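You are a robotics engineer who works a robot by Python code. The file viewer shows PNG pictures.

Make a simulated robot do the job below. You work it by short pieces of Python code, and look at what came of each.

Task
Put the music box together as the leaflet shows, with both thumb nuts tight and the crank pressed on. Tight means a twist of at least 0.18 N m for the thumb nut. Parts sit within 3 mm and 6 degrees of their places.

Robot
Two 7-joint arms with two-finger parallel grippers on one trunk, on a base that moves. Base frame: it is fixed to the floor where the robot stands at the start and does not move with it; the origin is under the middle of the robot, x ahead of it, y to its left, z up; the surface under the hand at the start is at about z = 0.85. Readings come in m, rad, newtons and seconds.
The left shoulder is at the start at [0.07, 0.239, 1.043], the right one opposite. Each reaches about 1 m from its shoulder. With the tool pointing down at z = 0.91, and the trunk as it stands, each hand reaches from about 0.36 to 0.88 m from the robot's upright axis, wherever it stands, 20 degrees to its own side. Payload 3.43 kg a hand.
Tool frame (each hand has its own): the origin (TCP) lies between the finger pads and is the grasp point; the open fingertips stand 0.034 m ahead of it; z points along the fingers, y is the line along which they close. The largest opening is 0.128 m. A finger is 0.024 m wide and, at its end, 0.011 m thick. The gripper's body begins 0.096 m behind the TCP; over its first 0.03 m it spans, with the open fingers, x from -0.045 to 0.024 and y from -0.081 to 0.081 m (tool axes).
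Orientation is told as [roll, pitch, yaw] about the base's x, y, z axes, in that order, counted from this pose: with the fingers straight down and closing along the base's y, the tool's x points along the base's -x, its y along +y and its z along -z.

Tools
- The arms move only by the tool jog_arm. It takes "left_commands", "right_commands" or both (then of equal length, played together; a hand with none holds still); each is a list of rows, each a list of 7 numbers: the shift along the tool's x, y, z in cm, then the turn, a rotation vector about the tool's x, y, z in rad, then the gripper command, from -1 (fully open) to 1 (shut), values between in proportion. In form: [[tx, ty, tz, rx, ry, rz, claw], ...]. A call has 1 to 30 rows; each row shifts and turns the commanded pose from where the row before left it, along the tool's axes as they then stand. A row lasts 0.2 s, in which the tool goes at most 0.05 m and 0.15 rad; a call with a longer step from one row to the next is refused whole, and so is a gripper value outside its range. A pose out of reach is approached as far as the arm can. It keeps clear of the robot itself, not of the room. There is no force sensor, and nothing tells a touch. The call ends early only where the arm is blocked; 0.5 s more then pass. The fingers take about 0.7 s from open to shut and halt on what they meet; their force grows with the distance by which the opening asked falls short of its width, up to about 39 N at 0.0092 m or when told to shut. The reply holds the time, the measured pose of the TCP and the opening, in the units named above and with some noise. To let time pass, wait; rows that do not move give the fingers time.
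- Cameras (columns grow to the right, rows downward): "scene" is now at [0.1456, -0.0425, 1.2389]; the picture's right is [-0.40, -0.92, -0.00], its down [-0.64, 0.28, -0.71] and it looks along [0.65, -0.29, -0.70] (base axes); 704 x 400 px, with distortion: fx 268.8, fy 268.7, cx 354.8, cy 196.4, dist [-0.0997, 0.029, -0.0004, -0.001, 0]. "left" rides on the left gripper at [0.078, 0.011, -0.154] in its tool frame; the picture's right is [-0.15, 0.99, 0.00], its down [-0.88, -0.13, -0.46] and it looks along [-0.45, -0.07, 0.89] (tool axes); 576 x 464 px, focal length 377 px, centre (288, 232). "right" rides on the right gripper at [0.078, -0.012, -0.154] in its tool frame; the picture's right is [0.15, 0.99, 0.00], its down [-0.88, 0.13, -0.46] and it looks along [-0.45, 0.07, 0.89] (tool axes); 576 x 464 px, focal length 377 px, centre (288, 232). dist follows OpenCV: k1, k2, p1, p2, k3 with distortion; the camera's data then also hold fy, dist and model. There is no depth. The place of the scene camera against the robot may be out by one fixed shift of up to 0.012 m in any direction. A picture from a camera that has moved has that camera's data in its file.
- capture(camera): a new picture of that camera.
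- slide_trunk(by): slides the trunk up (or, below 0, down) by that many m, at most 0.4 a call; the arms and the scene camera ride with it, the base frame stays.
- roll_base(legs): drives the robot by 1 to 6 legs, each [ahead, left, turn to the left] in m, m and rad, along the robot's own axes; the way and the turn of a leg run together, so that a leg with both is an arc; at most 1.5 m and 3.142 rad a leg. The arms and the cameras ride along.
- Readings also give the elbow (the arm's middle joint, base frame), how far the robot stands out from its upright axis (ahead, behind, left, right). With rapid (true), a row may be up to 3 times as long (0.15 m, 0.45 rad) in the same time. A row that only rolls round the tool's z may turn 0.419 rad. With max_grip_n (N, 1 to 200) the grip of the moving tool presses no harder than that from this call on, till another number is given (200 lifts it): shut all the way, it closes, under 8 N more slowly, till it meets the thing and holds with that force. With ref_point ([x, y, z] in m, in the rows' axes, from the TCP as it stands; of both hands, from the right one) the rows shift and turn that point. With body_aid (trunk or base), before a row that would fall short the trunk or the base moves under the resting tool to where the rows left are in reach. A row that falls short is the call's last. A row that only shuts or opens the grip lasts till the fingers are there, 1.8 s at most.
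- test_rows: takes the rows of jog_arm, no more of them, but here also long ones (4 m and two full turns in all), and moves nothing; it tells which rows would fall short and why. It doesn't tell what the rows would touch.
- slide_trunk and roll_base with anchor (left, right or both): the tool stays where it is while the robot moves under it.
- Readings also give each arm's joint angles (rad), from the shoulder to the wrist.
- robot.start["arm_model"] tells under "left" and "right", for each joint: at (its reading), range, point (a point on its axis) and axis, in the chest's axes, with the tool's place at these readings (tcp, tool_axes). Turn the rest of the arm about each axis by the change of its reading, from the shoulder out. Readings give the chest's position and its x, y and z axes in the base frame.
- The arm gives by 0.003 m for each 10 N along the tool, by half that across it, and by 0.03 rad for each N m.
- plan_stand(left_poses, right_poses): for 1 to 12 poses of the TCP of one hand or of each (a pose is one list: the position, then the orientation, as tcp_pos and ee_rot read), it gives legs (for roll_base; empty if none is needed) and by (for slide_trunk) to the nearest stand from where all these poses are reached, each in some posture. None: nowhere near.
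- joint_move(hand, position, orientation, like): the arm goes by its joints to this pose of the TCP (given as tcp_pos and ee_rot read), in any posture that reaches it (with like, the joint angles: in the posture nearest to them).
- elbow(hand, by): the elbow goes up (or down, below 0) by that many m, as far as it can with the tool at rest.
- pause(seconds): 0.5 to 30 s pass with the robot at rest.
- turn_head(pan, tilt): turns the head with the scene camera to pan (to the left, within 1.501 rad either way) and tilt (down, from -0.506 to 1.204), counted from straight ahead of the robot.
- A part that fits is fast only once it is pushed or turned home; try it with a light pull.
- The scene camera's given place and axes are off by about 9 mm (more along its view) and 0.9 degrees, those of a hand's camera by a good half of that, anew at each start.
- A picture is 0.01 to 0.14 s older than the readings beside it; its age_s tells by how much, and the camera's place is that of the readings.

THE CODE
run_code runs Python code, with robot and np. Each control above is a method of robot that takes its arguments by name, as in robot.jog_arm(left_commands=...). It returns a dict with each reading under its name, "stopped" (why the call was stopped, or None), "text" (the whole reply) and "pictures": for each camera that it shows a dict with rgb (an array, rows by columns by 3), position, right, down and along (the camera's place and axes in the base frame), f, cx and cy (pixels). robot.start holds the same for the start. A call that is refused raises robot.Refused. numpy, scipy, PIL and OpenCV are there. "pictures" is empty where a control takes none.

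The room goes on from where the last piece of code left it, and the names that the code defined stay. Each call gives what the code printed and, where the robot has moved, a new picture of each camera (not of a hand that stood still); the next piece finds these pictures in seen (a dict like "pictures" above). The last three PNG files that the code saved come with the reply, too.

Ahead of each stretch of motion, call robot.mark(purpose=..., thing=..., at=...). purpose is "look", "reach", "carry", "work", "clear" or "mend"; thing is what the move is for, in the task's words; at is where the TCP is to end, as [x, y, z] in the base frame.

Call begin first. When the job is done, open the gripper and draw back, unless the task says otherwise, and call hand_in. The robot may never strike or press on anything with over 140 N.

Request:
begin()

```text
The code runs in /workdir/runs/start0.
clock: 0.0
left_tcp_pos: [0.6948, -0.0203, 1.1694]
left_ee_rot: [0.0, -0.001, 0.0]
left_grip_width: 0.128
left_joint angles: [2.108, -0.182, -1.599, 0.367, -1.246, 2.009, -2.527]
left_elbow: [0.4289, 0.131, 1.2565]
right_tcp_pos: [0.4281, -0.424, 1.1365]
right_ee_rot: [0.001, 0.002, -0.001]
right_grip_width: 0.1278
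right_joint angles: [-0.113, 2.215, 0.536, 1.85, -0.846, 1.702, -2.597]
right_elbow: [0.1263, -0.5719, 1.3087]
trunk travel left (down, up): [-0.523, 0.417]
robot x, y, heading: [-0.0, -0.0027, -0.001]
stands out: [0.753, 0.299, 0.307, 0.663]
chest position: [0.0035, -0.0019, 1.0424]
chest axes: [[1.0, 0.0, -0.0036], [0.0, 1.0, 0.002], [0.0036, -0.002, 1.0]]
head pan, tilt: [-0.414, 0.775]
at 0 s; pictures: scene, right, left
```

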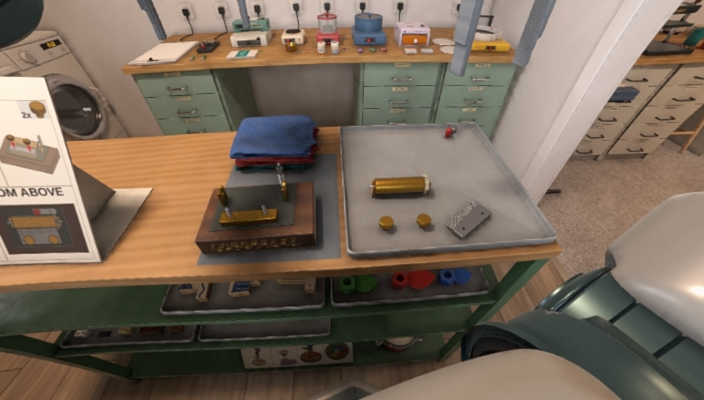

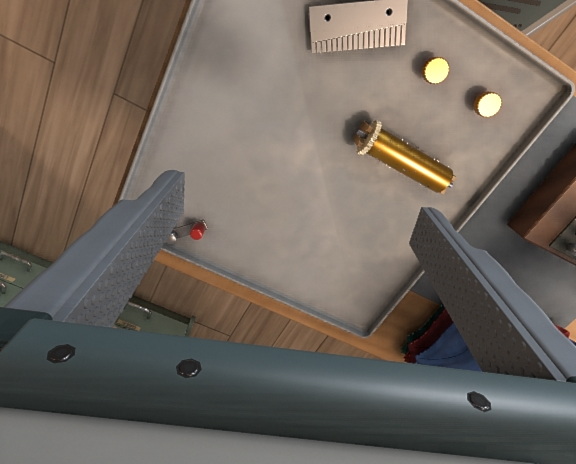

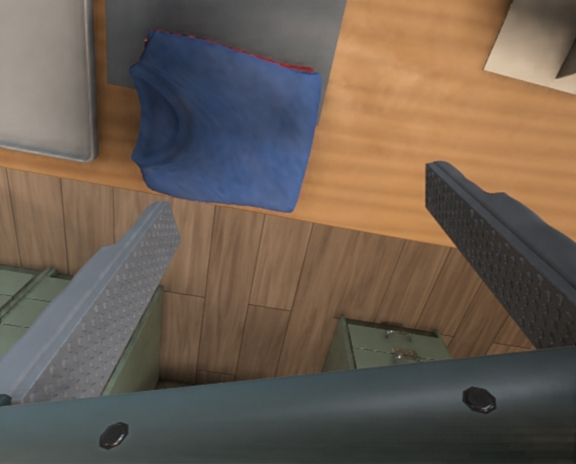

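```python
import numpy as np, cv2
from PIL import Image
print(robot.start.keys())
for k,p in robot.start['pictures'].items():
    print(k,{a:(b if a!='rgb' else b.shape) for a,b in p.items()})
print(robot.start['arm_model'])
def save(p,name,box=None,s=3):
    im=p['rgb'] if isinstance(p,dict) else p
    if box is not None:
        x0,y0,x1,y1=box; im=im[y0:y1,x0:x1]
    im=cv2.resize(im,None,fx=s,fy=s,interpolation=cv2.INTER_CUBIC)
    Image.fromarray(im).save(name)
P0=robot.start['pictures']
save(P0['scene'],'a.png',(180,100,570,280),4)
save(P0['right'],'b.png',None,2)
```

```text
dict_keys(['stopped', 'text', 'clock', 'left_tcp_pos', 'left_ee_rot', 'left_grip_width', 'left_joint angles', 'left_elbow', 'right_tcp_pos', 'right_ee_rot', 'right_grip_width', 'right_joint angles', 'right_elbow', 'trunk travel left (down, up)', 'robot x, y, heading', 'stands out', 'chest position', 'chest axes', 'head pan, tilt', 'pictures', 'arm_model'])
scene {'position': array([ 0.1456, -0.0425,  1.2389]), 'right': array([-4.014e-01, -9.159e-01, -4.000e-04]), 'down': array([-0.6433,  0.2822, -0.7117]), 'along': array([ 0.652 , -0.2854, -0.7025]), 'f': 268.8, 'cx': 354.8, 'cy': 196.4, 'fy': 268.7, 'dist': array([-0.0997,  0.029 , -0.0004, -0.001 ,  0.    ]), 'model': 'radial', 'age_s': 0.025, 'rgb': (400, 704, 3)}
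right {'position': array([ 0.3519, -0.4356,  1.2895]), 'right': array([-0.147 ,  0.9891,  0.0012]), 'down': array([0.8814, 0.1304, 0.454 ]), 'along': array([ 0.449 ,  0.0677, -0.891 ]), 'f': 377.2, 'cx': 288.0, 'cy': 232.0, 'age_s': 0.047, 'rgb': (464, 576, 3)}
left {'position': array([ 0.6165, -0.0093,  1.323 ]), 'right': array([ 0.1468,  0.9892, -0.001 ]), 'down': array([ 0.8802, -0.1301,  0.4564]), 'along': array([ 0.4513, -0.0679, -0.8897]), 'f': 377.2, 'cx': 288.0, 'cy': 232.0, 'age_s': 0.036, 'rgb': (464, 576, 3)}
{'left': {'at': [2.10818, -0.18221, -1.59855, 0.36652, -1.24617, 2.00905, -2.52671], 'range': [[-1.15192, 2.96706], [-0.40143, 2.56563], [-2.56563, 2.56563], [0.03491, 2.51327], [-2.86234, 2.86234], [-2.00713, 2.00713], [-3.00197, 3.00197]], 'point': [[0.0663, 0.1654, 0.0003], [0.0663, 0.2416, 0.0001], [0.1746, 0.2184, 0.0652], [0.4228, 0.1323, 0.2135], [0.5163, 0.1041, 0.2694], [0.6849, -0.0151, 0.3683], [0.6853, -0.0153, 0.3133]], 'axis': [[0.0, -1.0, 0.002], [-0.515, 0.0017, 0.8572], [-0.843, 0.1802, -0.5068], [0.5191, 0.0256, -0.8543], [-0.7366, 0.5205, -0.4319], [0.5766, 0.817, 0.0014], [-0.0076, 0.0037, 1.0]], 'slides': [False, False, False, False, False, False, False], 'tcp': [0.6867, -0.0159, 0.1323], 'tool_axes': [[-1.0, -0.0004, -0.0076], [-0.0003, 1.0, -0.0037], [0.0076, -0.0037, -1.0]]}, 'right': {'at': [-0.11362, 2.21465, 0.53582, 1.84935, -0.84614, 1.70187, -2.59653], 'range': [[-1.15192, 2.96706], [-0.40143, 2.56563], [-2.56563, 2.56563], [0.03491, 2.51327], [-2.86234, 2.86234], [-2.00713, 2.00713], [-3.00197, 3.00197]], 'point': [[0.0663, -0.1612, 0.0009], [0.0663, -0.2373, 0.0011], [0.0748, -0.34, 0.078], [0.1239, -0.5694, 0.2675], [0.2252, -0.5363, 0.3035], [0.419, -0.4184, 0.3343], [0.4193, -0.4186, 0.2793]], 'axis': [[0.0, -1.0, 0.002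], [-0.9939, 0.0002, 0.1099], [0.0659, -0.7986, 0.5982], [-0.432, 0.5176, 0.7386], [0.8467, 0.5149, 0.1344], [-0.519, 0.8548, -0.005], [0.0058, -0.0024, -1.0]], 'slides': [False, False, False, False, False, False, False], 'tcp': [0.4204, -0.419, 0.0983], 'tool_axes': [[-1.0, -0.0007, -0.0058], [-0.0007, 1.0, -0.0024], [0.0058, -0.0024, -1.0]]}}
at 0 s; pictures: a.png, b.png
```

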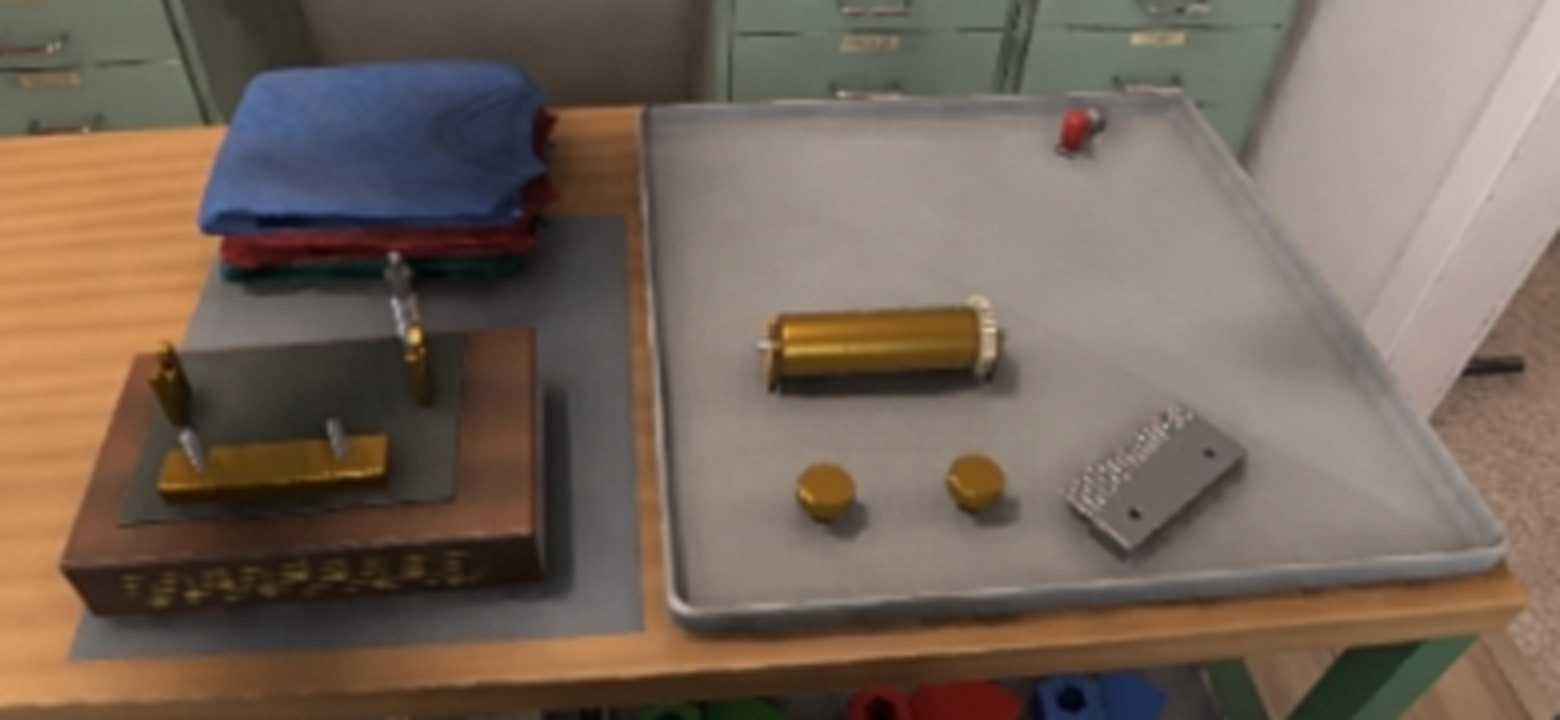

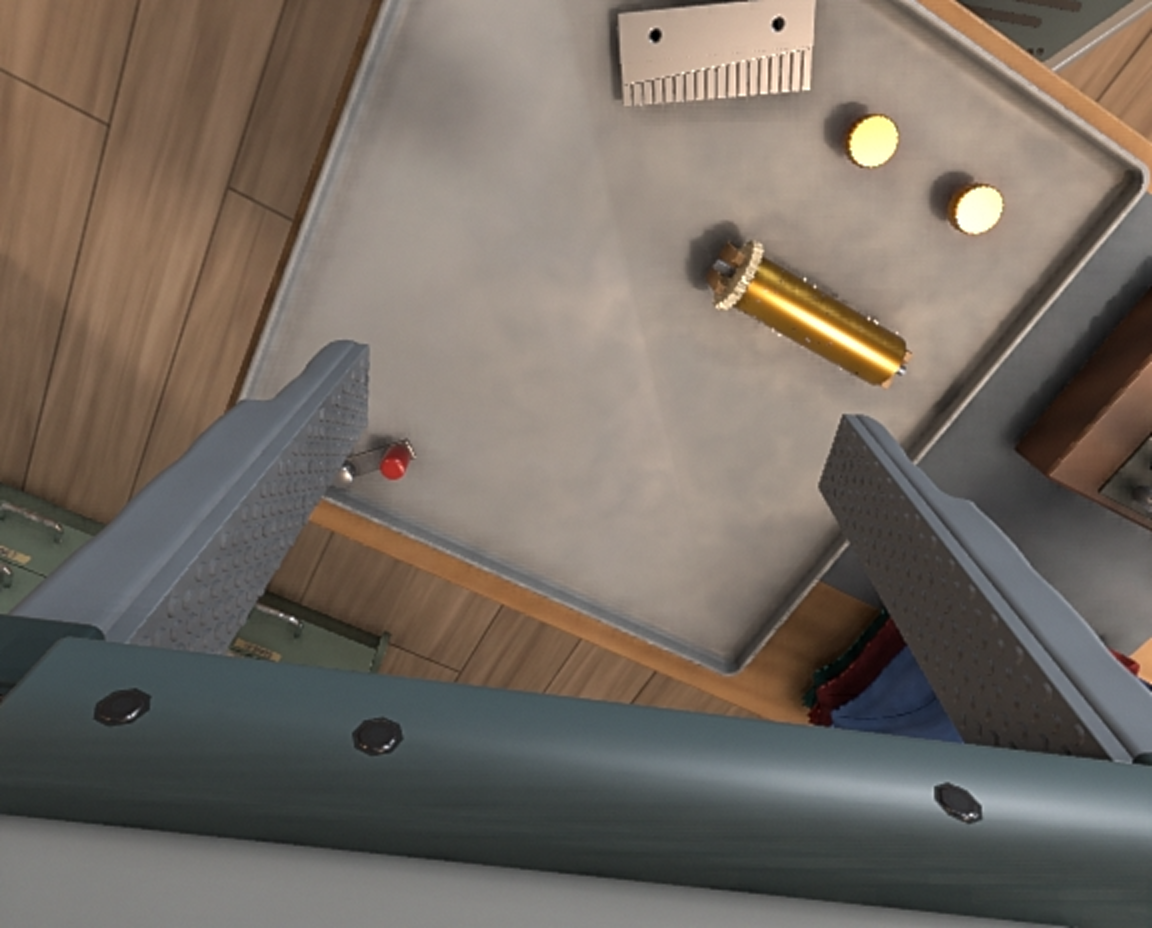

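```python
robot.mark(purpose="look", thing="leaflet", at=[0.6948,-0.0203,1.1694])
r=robot.turn_head(pan=0.55, tilt=0.6)
print(r['text'])
c=robot.capture(camera='scene')
print(c.keys())
L=c['pictures']['scene']
save(L,'a.png',None,2)
```

```text
clock: 1.6
left_tcp_pos: [0.6951, -0.0205, 1.1694]
left_ee_rot: [0.002, -0.001, 0.0]
left_grip_width: 0.128
left_joint angles: [2.108, -0.19, -1.6, 0.347, -1.25, 2.014, -2.538]
left_elbow: [0.4294, 0.1266, 1.2535]
right_tcp_pos: [0.4279, -0.4235, 1.1363]
right_ee_rot: [0.003, 0.002, -0.001]
right_grip_width: 0.1278
right_joint angles: [-0.113, 2.215, 0.536, 1.85, -0.845, 1.702, -2.595]
right_elbow: [0.1266, -0.5694, 1.3096]
trunk travel left (down, up): [-0.523, 0.417]
robot x, y, heading: [-0.0, -0.0027, -0.001]
stands out: [0.753, 0.299, 0.308, 0.663]
chest position: [0.0035, -0.0019, 1.0424]
chest axes: [[1.0, 0.0, -0.0036], [0.0, 1.0, 0.002], [0.0036, -0.002, 1.0]]
head pan, tilt: [0.548, 0.6]
dict_keys(['stopped', 'text', 'taken', 'pictures'])
at 2 s; pictures: scene, a.png
```

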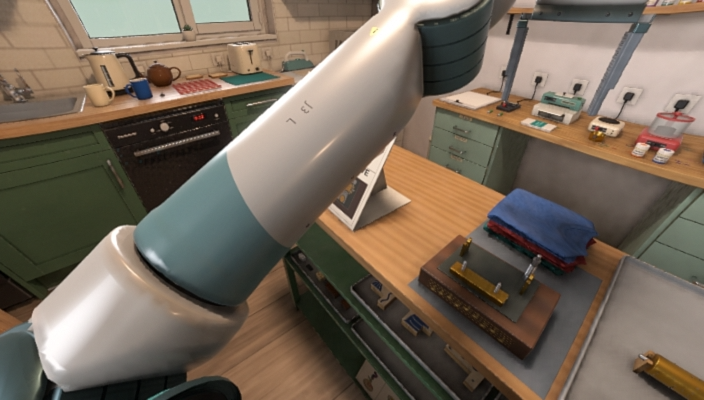

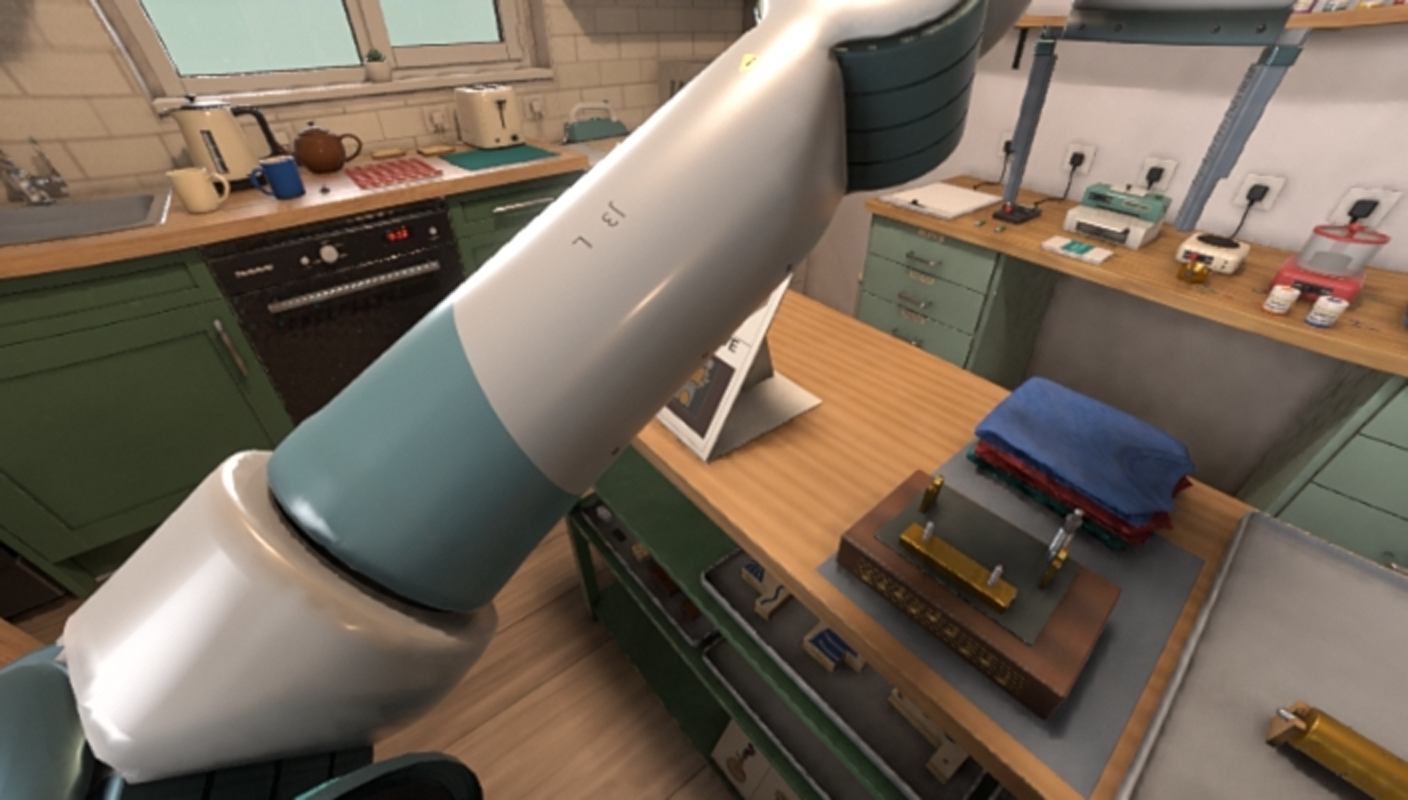

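```python
def ray(p,u,v):
    if 'dist' in p and p.get('dist') is not None:
        K=np.array([[p['f'],0,p['cx']],[0,p.get('fy',p['f']),p['cy']],[0,0,1.]])
        x,y=cv2.undistortPointsIter(np.array([[[u,v]]],float),K,np.array(p['dist'],float),None,None,(3,100,1e-10))[0,0]
    else:
        x=(u-p['cx'])/p['f'];y=(v-p['cy'])/p['f']
    d=np.array(p['right'])*x+np.array(p['down'])*y+np.array(p['along'])
    return np.array(p['position']),d/np.linalg.norm(d)
def onz(p,u,v,z):
    o,d=ray(p,u,v); return o+d*(z-o[2])/d[2]
def proj(p,X):
    X=np.atleast_2d(X)-np.array(p['position'])
    c=np.stack([X@p['right'],X@p['down'],X@p['along']],1)
    x=c[:,0]/c[:,2];y=c[:,1]/c[:,2]
    if 'dist' in p and p.get('dist') is not None:
        k1,k2,p1,p2,k3=p['dist'];r2=x*x+y*y;g=1+k1*r2+k2*r2**2+k3*r2**3
        x,y=x*g+2*p1*x*y+p2*(r2+2*x*x),y*g+p1*(r2+2*y*y)+2*p2*x*y
    return np.stack([p['f']*x+p['cx'],p.get('fy',p['f'])*y+p['cy']],1).squeeze()
def tri(obs):
    A=np.zeros((3,3));b=np.zeros(3)
    for p,u,v in obs:
        o,d=ray(p,u,v);M=np.eye(3)-np.outer(d,d);A+=M;b+=M@o
    X=np.linalg.solve(A,b)
    return X,[np.round(proj(p,X)-[u,v],1) for p,u,v in obs]
np.set_printoptions(precision=4,suppress=True)
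S0=P0['scene'];R0=P0['right'];L0=P0['left']
print({a:b for a,b in L.items() if a!='rgb'})
for n,uv in dict(leafR=(100,261),leafback=(152,188),tableFR=(560,250),tableF=(200,279),tableFL=(0,292),tableBack=(200,133),boxFL=(203,253),boxFR=(316,245),matFL=(197,264),matFR=(340,257)).items():
    print(n,onz(S0,*uv,0.85))
print(tri([(S0,386.5,222),(R0,488,104)]))
print(tri([(S0,424,219.5),(R0,436,70)]))
print(tri([(S0,449,130),(R0,198,232)]))
print(tri([(S0,463.5,228),(R0,389,11.5)]))
print(tri([(S0,482.5,213.5),(R0,327.5,17.5)]))
print(tri([(S0,100,261),(L,354,230)]))
save(S0,'a.png',(0,60,200,290),5)
```

```text
{'position': array([0.1475, 0.0541, 1.2573]), 'right': array([ 0.5203, -0.854 , -0.0036]), 'down': array([-0.4854, -0.2923, -0.824 ]), 'along': array([ 0.7026,  0.4305, -0.5666]), 'f': 268.8, 'cx': 354.8, 'cy': 196.4, 'fy': 268.7, 'dist': array([-0.0997,  0.029 , -0.0004, -0.001 ,  0.    ]), 'model': 'radial', 'age_s': 0.028}
leafR [0.5379 0.2747 0.85  ]
leafback [0.7135 0.2049 0.85  ]
tableFR [ 0.2323 -0.4835  0.85  ]
tableF [0.4326 0.1052 0.85  ]
tableFL [0.5343 0.4077 0.85  ]
tableBack [0.9174 0.0987 0.85  ]
boxFL [0.484  0.0985 0.85  ]
boxFR [ 0.4229 -0.0898  0.85  ]
matFL [0.4645 0.1092 0.85  ]
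matFR [ 0.3834 -0.1194  0.85  ]
(array([ 0.3876, -0.2156,  0.8821]), [array([4.3, 3.3]), array([2.9, 8.5])])
(array([ 0.3654, -0.2794,  0.882 ]), [array([5.1, 3.3]), array([ 3. , 10.3])])
(array([ 0.584 , -0.5063,  0.8846]), [array([4.1, 2.9]), array([4.4, 9.5])])
(array([ 0.324 , -0.3379,  0.876 ]), [array([6.3, 3.1]), array([ 3.3, 12.9])])
(array([ 0.3373, -0.3948,  0.8749]), [array([6. , 2.6]), array([ 3.9, 12.6])])
(array([0.6322, 0.3527, 0.7535]), [array([0.1, 1. ]), array([ 0.4, -0.7])])
at 2 s; pictures: a.png
```

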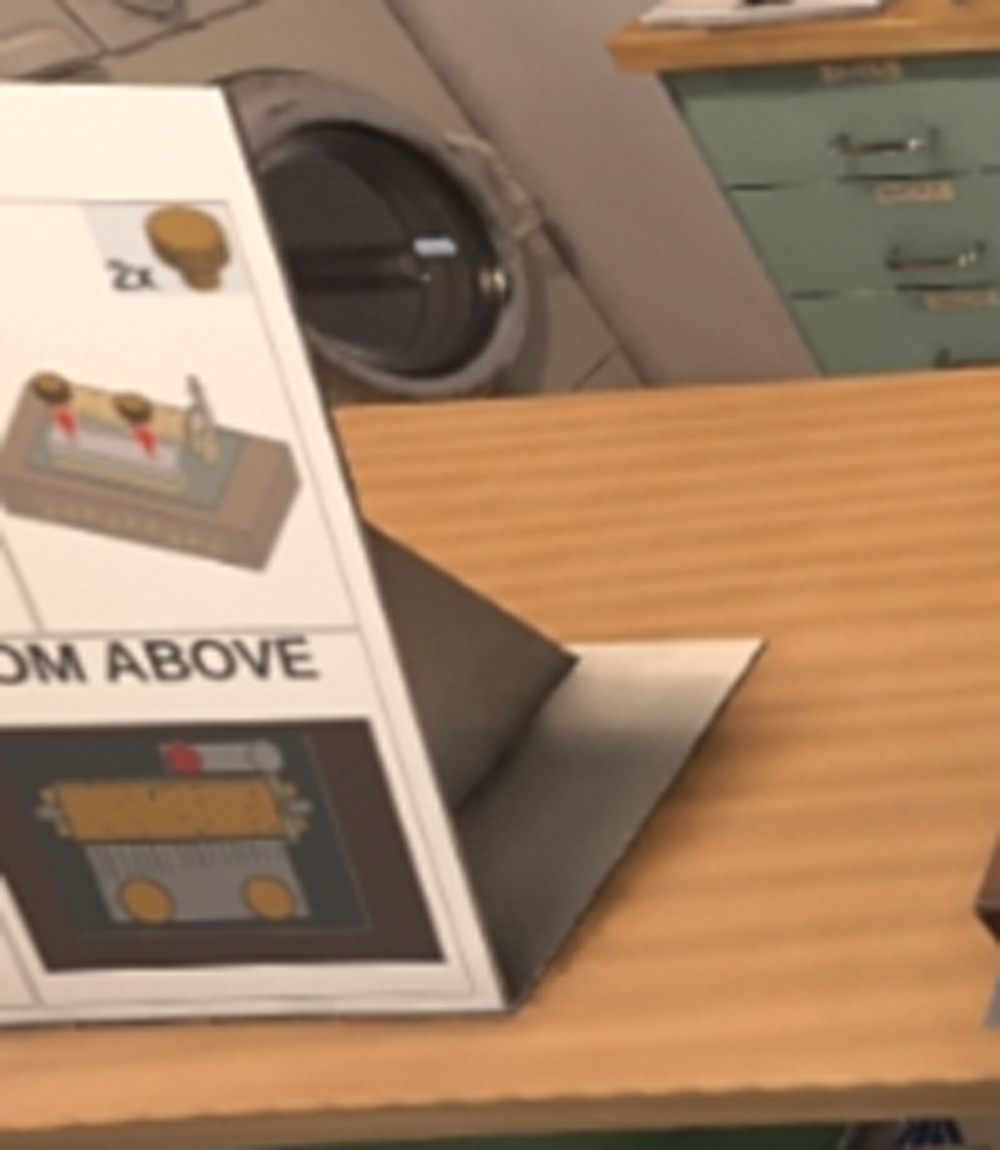

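```python
from scipy.spatial.transform import Rotation as Rot, Slerp
RD=np.diag([-1.,1,-1])
def Rm(rpy): return Rot.from_euler('xyz',rpy).as_matrix()@RD
def rpy(R): return Rot.from_matrix(R@RD).as_euler('xyz')
st={'r':r}
def meas(h,r=None):
    r=r or st['r']; return np.array(r[h+'_tcp_pos']),Rm(r[h+'_ee_rot'])
cmd={h:list(meas(h)) for h in('left','right')}
grip={'left':-1.,'right':-1.}
def gw(w): return float(np.clip(1-2*w/0.128,-1,1))
def rows_from(h,poses,gs):
    p,R=cmd[h];rows=[]
    for (q,Q),g in zip(poses,gs):
        t=R.T@(q-p)*100;w=Rot.from_matrix(R.T@Q).as_rotvec()
        rows.append([*map(float,t),*map(float,w),float(g)]);p,R=q,Q
    return rows
def path(h,wps,v=0.035,w=0.12,blend=0.03,n=None,ease=True):
    """wps: list of (pos,R or None,grip or None); rounded corners, eased ends"""
    p,R=cmd[h];g=grip[h];P=[p];Rs=[R];G=[g]
    for q,Q,gg in wps:
        P.append(np.array(q,float));Rs.append(Rs[-1] if Q is None else Q);G.append(G[-1] if gg is None else gg)
    P=np.array(P);RR=Rot.from_matrix(np.array(Rs))
    d=np.linalg.norm(np.diff(P,axis=0),axis=1);a=(RR[:-1].inv()*RR[1:]).magnitude()
    T=np.r_[0,np.cumsum(np.maximum(np.maximum(d/v,a/w),1e-3))]
    ts=np.linspace(0,T[-1],600);X=np.stack([np.interp(ts,T,P[:,i]) for i in range(3)],1)
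    if len(P)>2 and blend>0:
        k=int(min(blend/v,0.9*np.min(np.diff(T)))/(ts[1]-ts[0]))
        if k>1:
            Xp=np.vstack([2*X[0]-X[k:0:-1],X,2*X[-1]-X[-2:-k-2:-1]]);ker=np.ones(2*k+1)/(2*k+1)
            X=np.stack([np.convolve(Xp[:,i],ker,'valid') for i in range(3)],1)
    if n is None: n=int(np.ceil(T[-1]))+(2 if ease else 0)
    vel=np.ones(n)
    if ease and n>=4: vel[0]=vel[-1]=0.35;vel[1]=vel[-2]=0.75
    s=np.clip(np.cumsum(vel)/vel.sum()*T[-1],0,T[-1]);sl=Slerp(T,RR)
    poses=[(np.array([np.interp(t,ts,X[:,i]) for i in range(3)]),sl(t).as_matrix()) for t in s]
    poses[-1]=(P[-1],Rs[-1])
    return poses,list(np.interp(s,T,G))
def play(d,**kw):
    n=max(len(x[0]) for x in d.values());a={}
    for h,(poses,gs) in d.items():
        poses=list(poses)+[poses[-1]]*(n-len(poses));gs=list(gs)+[gs[-1]]*(n-len(gs));d[h]=(poses,gs)
    for i in range(0,n,30):
        a={h+'_commands':rows_from(h,ps[i:i+30],gs[i:i+30]) for h,(ps,gs) in d.items()}
        r=robot.jog_arm(**a,**kw);st['r']=r
        for h,(ps,gs) in d.items():
            cmd[h]=list(ps[i:i+30][-1]);grip[h]=gs[i:i+30][-1]
        if r['stopped']: print('STOPPED',r['stopped'],r['text']);break
    for h in d: rep(h)
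    return r
def rep(h):
    r=st['r'];p,R=meas(h)
    print(h,'t',r['clock'],'pos',p,'rpy',np.array(r[h+'_ee_rot']),'w',r[h+'_grip_width'],'err mm',np.round((p-cmd[h][0])*1000,1),'rot err',np.round(Rot.from_matrix(R@cmd[h][1].T).as_rotvec(),4),'q',r[h+'_joint angles'])
def test(h,pg):
    return robot.test_rows(**{h+'_commands':rows_from(h,*pg)[:30]})['text']
tgt=np.array([0.49,0.0,1.08])
pg=path('left',[(tgt,Rm([0,0,-0.33]),None)])
print(test('left',pg))
robot.mark(purpose="look", thing="leaflet and music box", at=tgt.tolist())
r=play({'left':pg})
print(r['text']); print(r['pictures'].keys())
```

```text
every row is in reach
left t 4.7 pos [0.4869 0.0027 1.0804] rpy [-0.008  0.    -0.331] w 0.128 err mm [-3.1  2.7  0.4] rot err [-0.0076  0.0026 -0.001 ] q [2.157, 0.3, -1.571, 1.737, -0.99, 1.637, -2.012]
clock: 4.7
left_tcp_pos: [0.4869, 0.0027, 1.0804]
left_ee_rot: [-0.008, 0.0, -0.331]
left_grip_width: 0.128
left_joint angles: [2.157, 0.3, -1.571, 1.737, -0.99, 1.637, -2.012]
left_elbow: [0.4192, 0.3355, 1.2738]
right_tcp_pos: [0.428, -0.424, 1.136]
right_ee_rot: [0.003, 0.002, -0.001]
right_grip_width: 0.1278
right_joint angles: [-0.115, 2.211, 0.534, 1.85, -0.848, 1.7, -2.597]
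right_elbow: [0.1283, -0.5726, 1.3076]
left joints allow a turn about the tool's z of: [1.047, -5.76]
trunk travel left (down, up): [-0.523, 0.417]
robot x, y, heading: [-0.0, -0.0027, -0.001]
stands out: [0.535, 0.299, 0.392, 0.663]
chest position: [0.0037, -0.0004, 1.044]
chest axes: [[1.0, 0.0, -0.0031], [0.0, 1.0, 0.0014], [0.0031, -0.0014, 1.0]]
head pan, tilt: [0.548, 0.6]
dict_keys([])
at 5 s; pictures: scene, left
```

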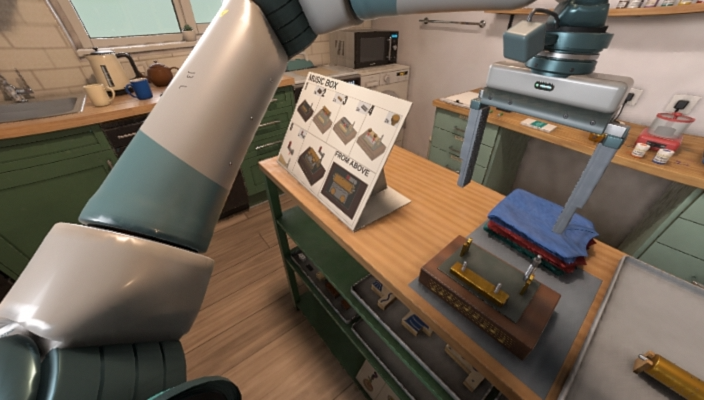

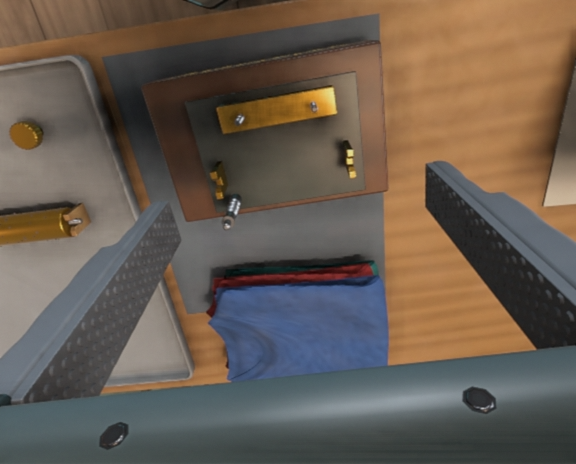

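```python
def cap(cam,n=1):
    ps=[robot.capture(camera=cam)['pictures'][cam] for _ in range(n)]
    p=dict(ps[-1]);p['rgb']=np.mean([q['rgb'].astype(float) for q in ps],0).round().astype(np.uint8)
    for k in('position','right','down','along'): p[k]=np.mean([q[k] for q in ps],0)
    return p
S1=cap('scene',6);L1=cap('left',6)
print({a:b for a,b in L1.items() if a!='rgb'})
src=np.float32([[309,71],[412,102],[353,230],[277,163]]);dst=np.float32([[20,20],[1420,20],[1420,1020],[20,1020]])
H=cv2.getPerspectiveTransform(src,dst)
w=cv2.warpPerspective(S1['rgb'],H,(1440,1040),flags=cv2.INTER_LANCZOS4)
Image.fromarray(w).save('a.png')
save(L1,'b.png',(130,30,400,250),5)
save(S1,'c.png',(265,60,425,240),6)
```

```text
{'position': array([0.4177, 0.0391, 1.2343]), 'right': array([ 0.459 ,  0.8884, -0.0067]), 'down': array([ 0.792 , -0.4057,  0.4563]), 'along': array([ 0.4027, -0.2148, -0.8897]), 'f': 377.2, 'cx': 288.0, 'cy': 232.0, 'age_s': 0.037}
at 5 s; pictures: a.png, b.png, c.png
```

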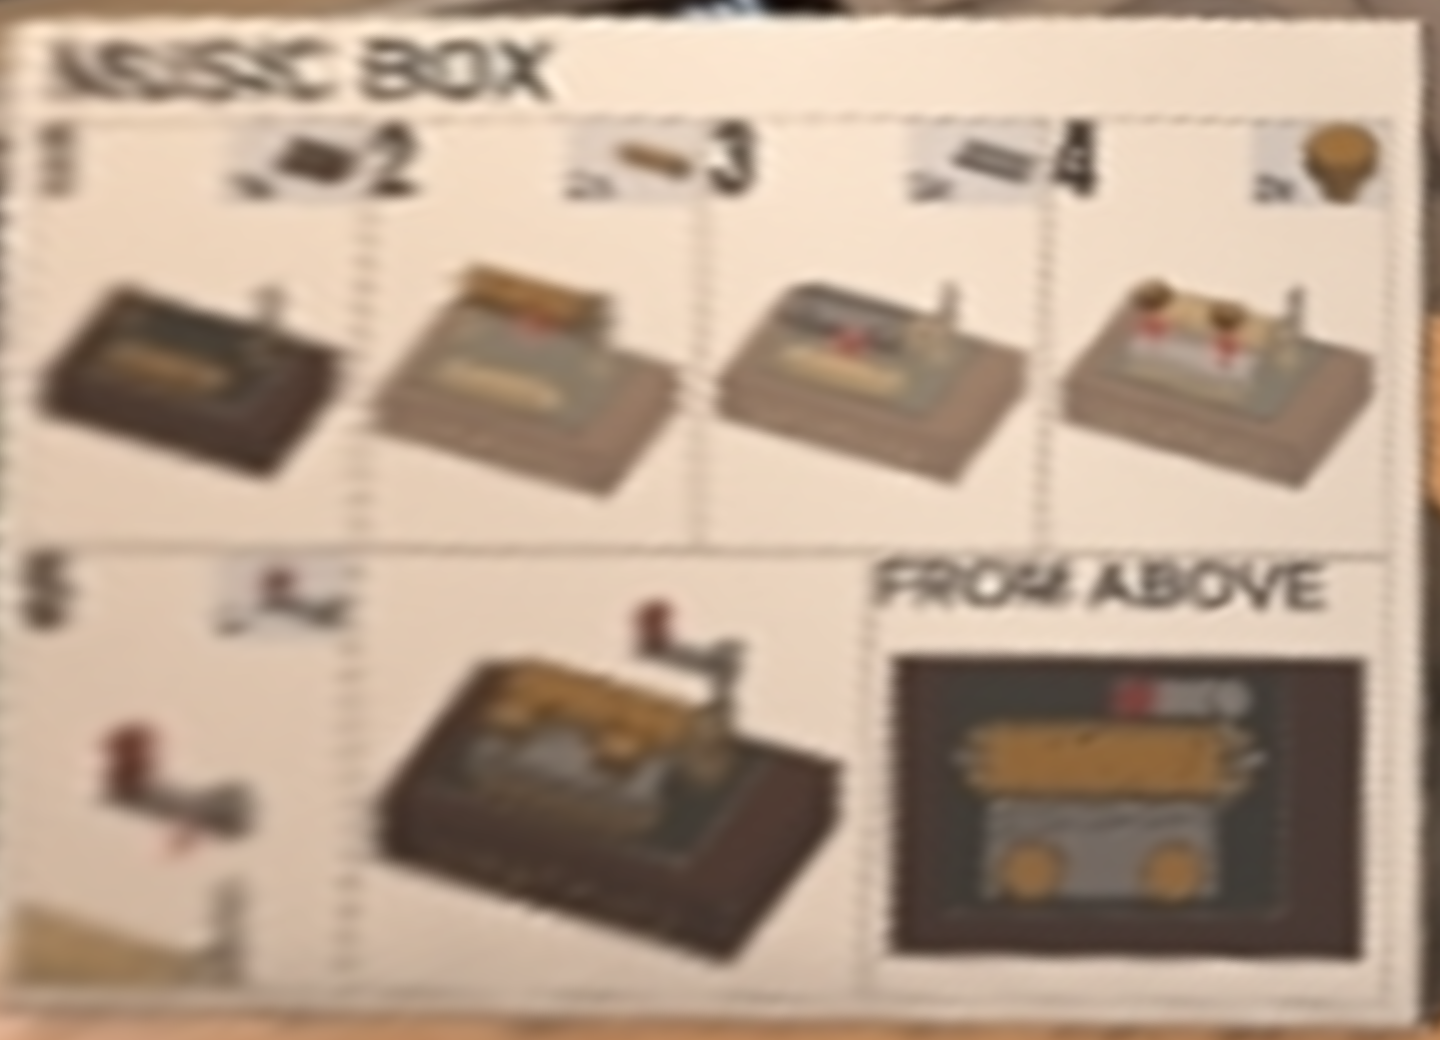

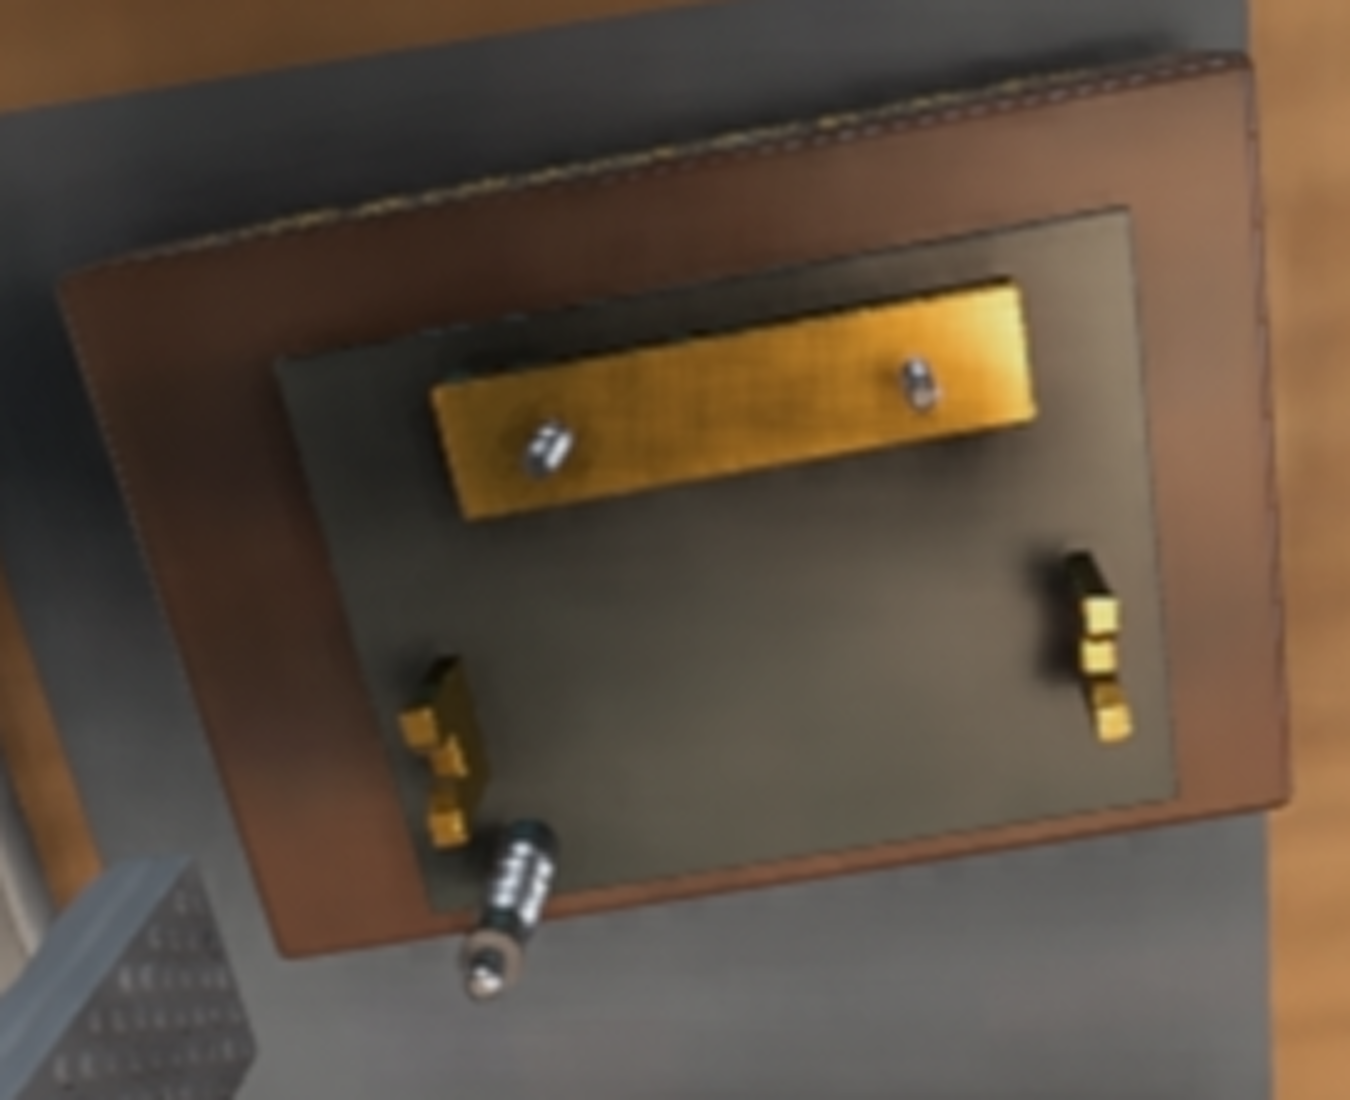

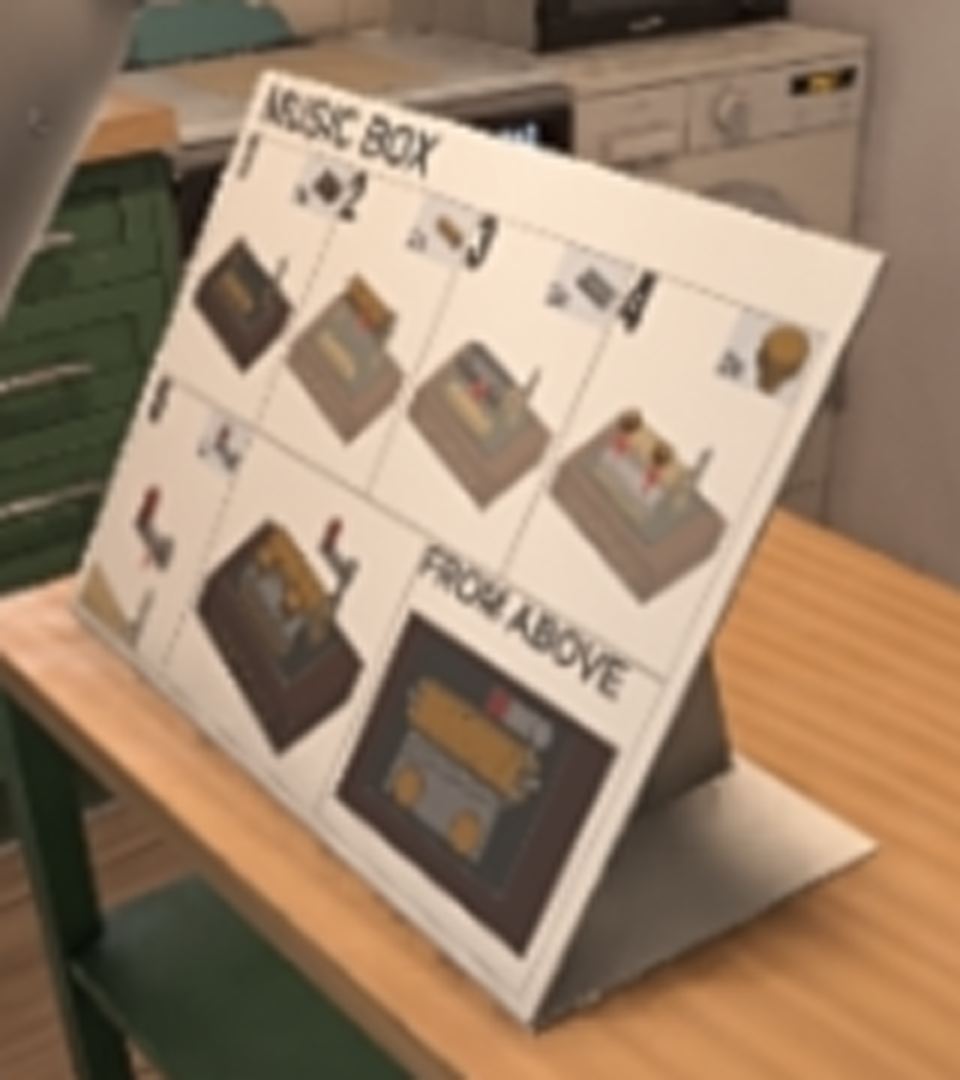

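```python
robot.mark(purpose="look", thing="music box and parts", at=tgt.tolist())
r=robot.turn_head(pan=-0.45, tilt=0.85); st['r']=r
rep('left');rep('right')
S2=cap('scene',8);L1=cap('left',8);R1=cap('right',8)
print({a:b for a,b in S2.items() if a!='rgb'})
def grid(p,name,box,s=8,pts=None,step=10,gamma=1.0):
    x0,y0,x1,y1=box;im=p['rgb'][y0:y1,x0:x1]
    if gamma!=1: im=(255*(im/255.)**gamma).astype(np.uint8)
    im=np.ascontiguousarray(cv2.resize(im,None,fx=s,fy=s,interpolation=cv2.INTER_CUBIC))
    f=lambda u,v:(int(round((u-x0+0.5)*s-0.5)),int(round((v-y0+0.5)*s-0.5)))
    if step:
        for u in range(-(-x0//step)*step,x1,step):
            a=f(u,y0)[0];cv2.line(im,(a,0),(a,8),(0,255,0),1);cv2.putText(im,str(u),(a-12,20),0,0.4,(0,255,0),1)
        for v in range(-(-y0//step)*step,y1,step):
            b=f(x0,v)[1];cv2.line(im,(0,b),(8,b),(0,255,0),1);cv2.putText(im,str(v),(10,b+4),0,0.4,(0,255,0),1)
    if pts is not None:
        for u,v in np.atleast_2d(pts):
            if np.isfinite(u+v) and abs(u)+abs(v)<5000: cv2.circle(im,f(u,v),2,(255,0,255),-1)
    Image.fromarray(im).save(name)
grid(S2,'a.png',(170,120,330,245),8,gamma=0.7)
grid(S2,'b.png',(335,90,505,235),8,gamma=0.7)
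```

```text
left t 6.4 pos [0.487  0.0032 1.0803] rpy [-0.008  0.    -0.331] w 0.128 err mm [-3.   3.2  0.3] rot err [-0.0076  0.0026 -0.001 ] q [2.157, 0.3, -1.571, 1.737, -0.99, 1.637, -2.012]
right t 6.4 pos [ 0.428 -0.424  1.136] rpy [ 0.003  0.002 -0.001] w 0.1278 err mm [ 0.1 -0.5 -0.3] rot err [0. 0. 0.] q [-0.115, 2.211, 0.534, 1.85, -0.848, 1.7, -2.597]
{'position': array([ 0.139 , -0.043 ,  1.2324]), 'right': array([-0.4359, -0.9   ,  0.0001]), 'down': array([-0.6785,  0.3285, -0.6571]), 'along': array([ 0.5913, -0.2865, -0.7538]), 'f': 268.8, 'cx': 354.8, 'cy': 196.4, 'fy': 268.7, 'dist': array([-0.0997,  0.029 , -0.0004, -0.001 ,  0.    ]), 'model': 'radial', 'age_s': 0.026}
at 6 s; pictures: scene, a.png, b.png
```

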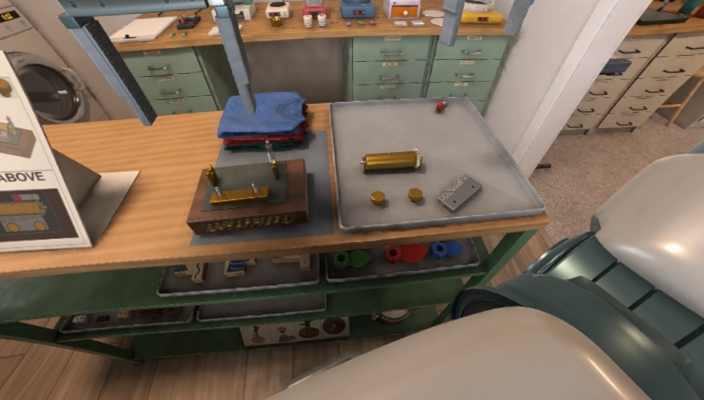

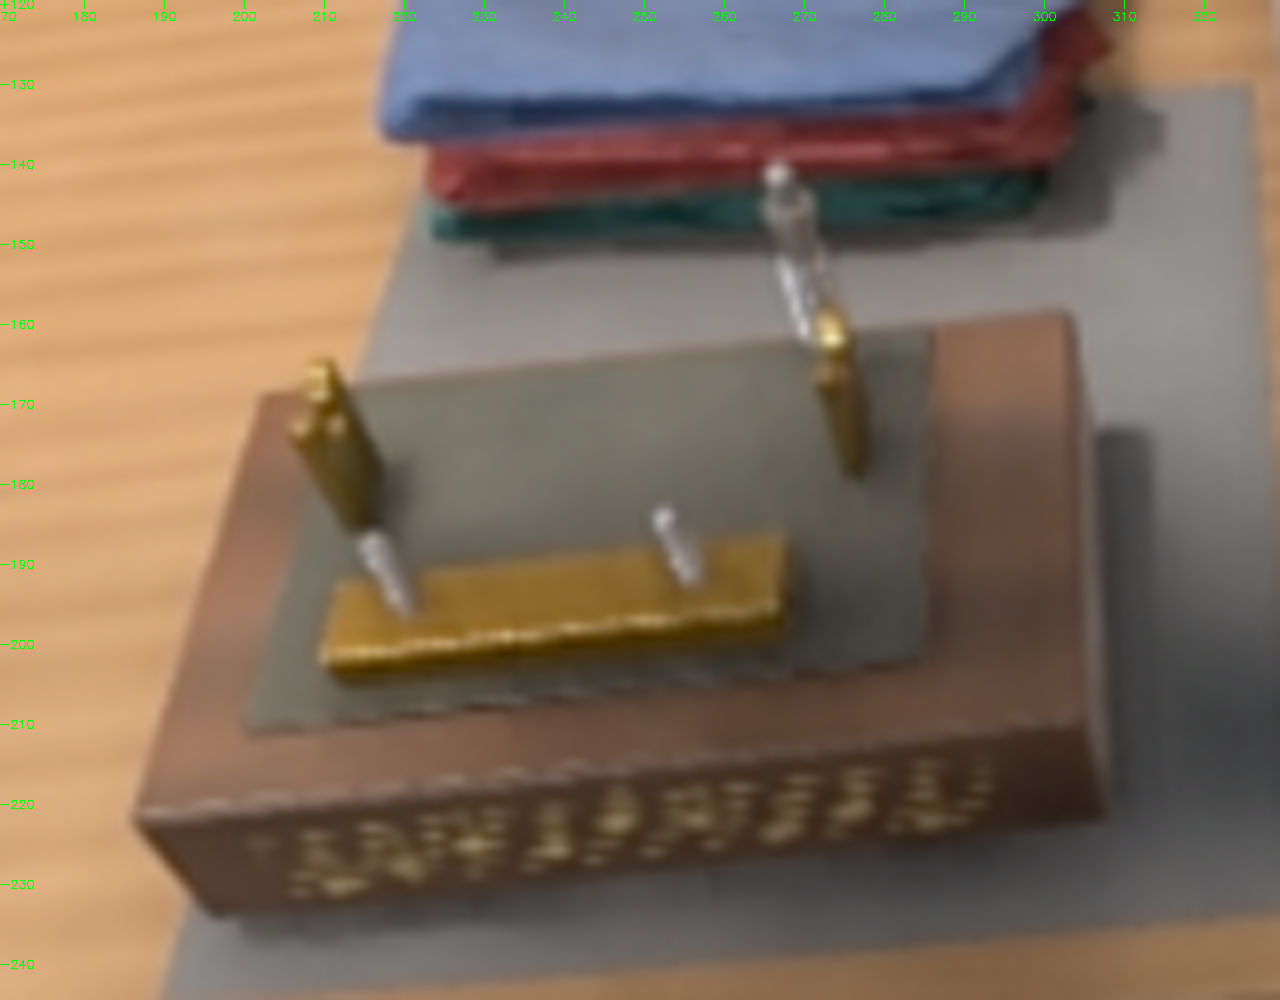

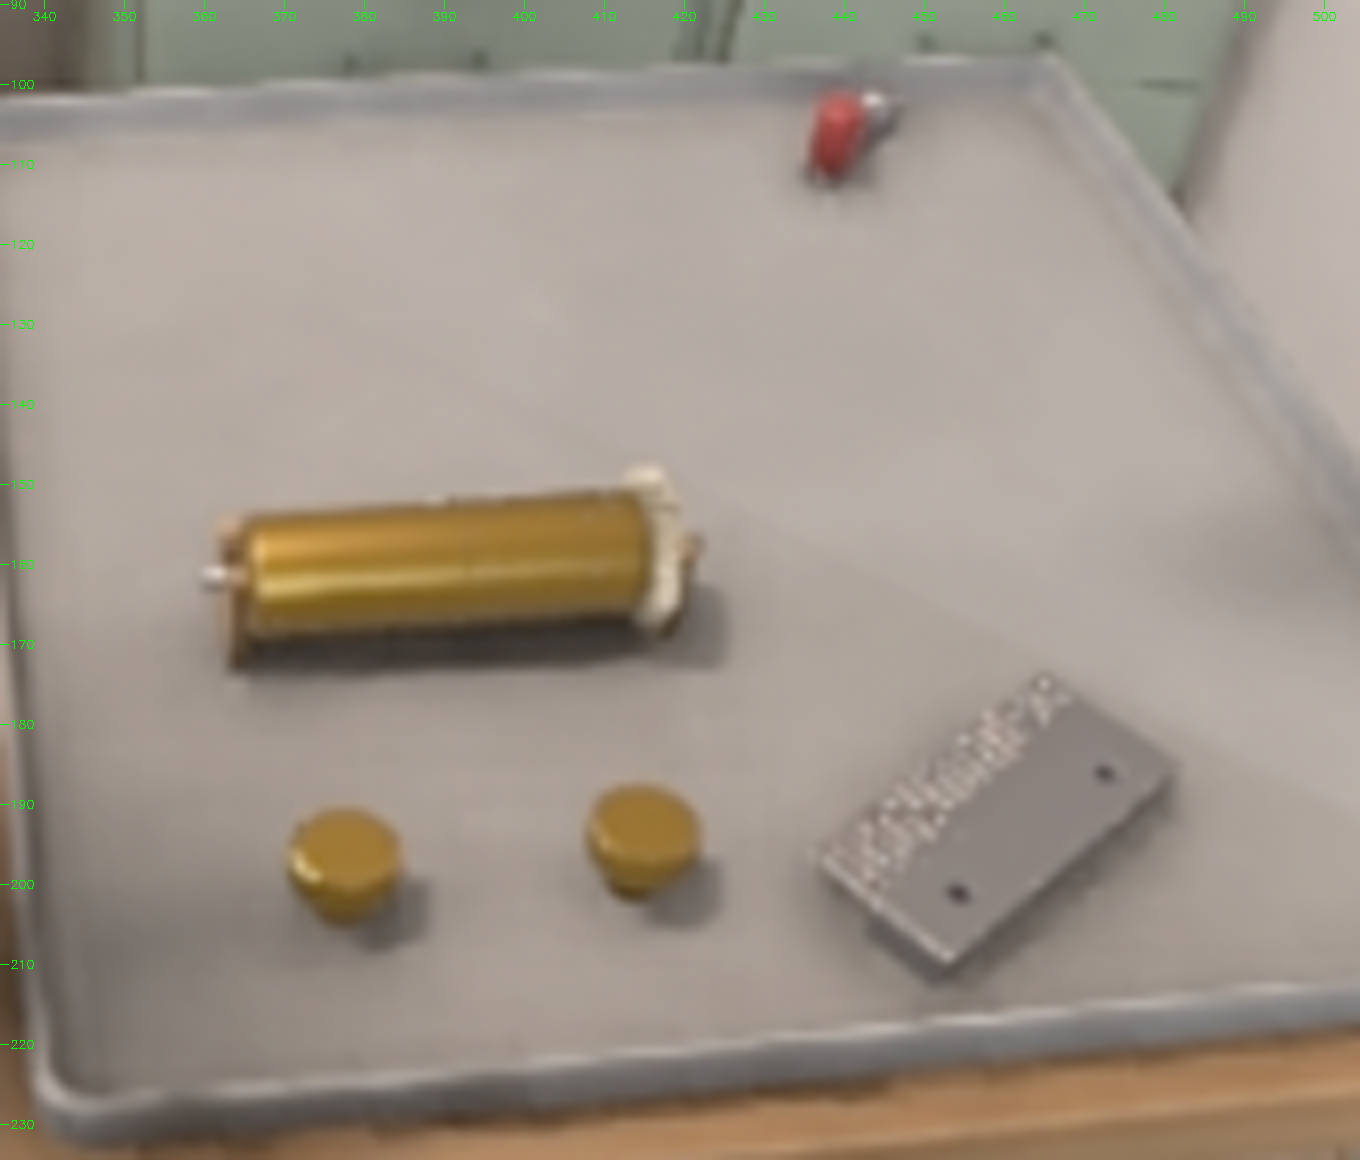

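```python
grid(R1,'a.png',(295,0,515,205),6,gamma=0.9)
grid(L1,'b.png',(0,40,200,260),6,gamma=0.7)
grid(R1,'c.png',(130,150,250,270),9,gamma=0.8)
```

```text
at 6 s; pictures: a.png, b.png, c.png
```

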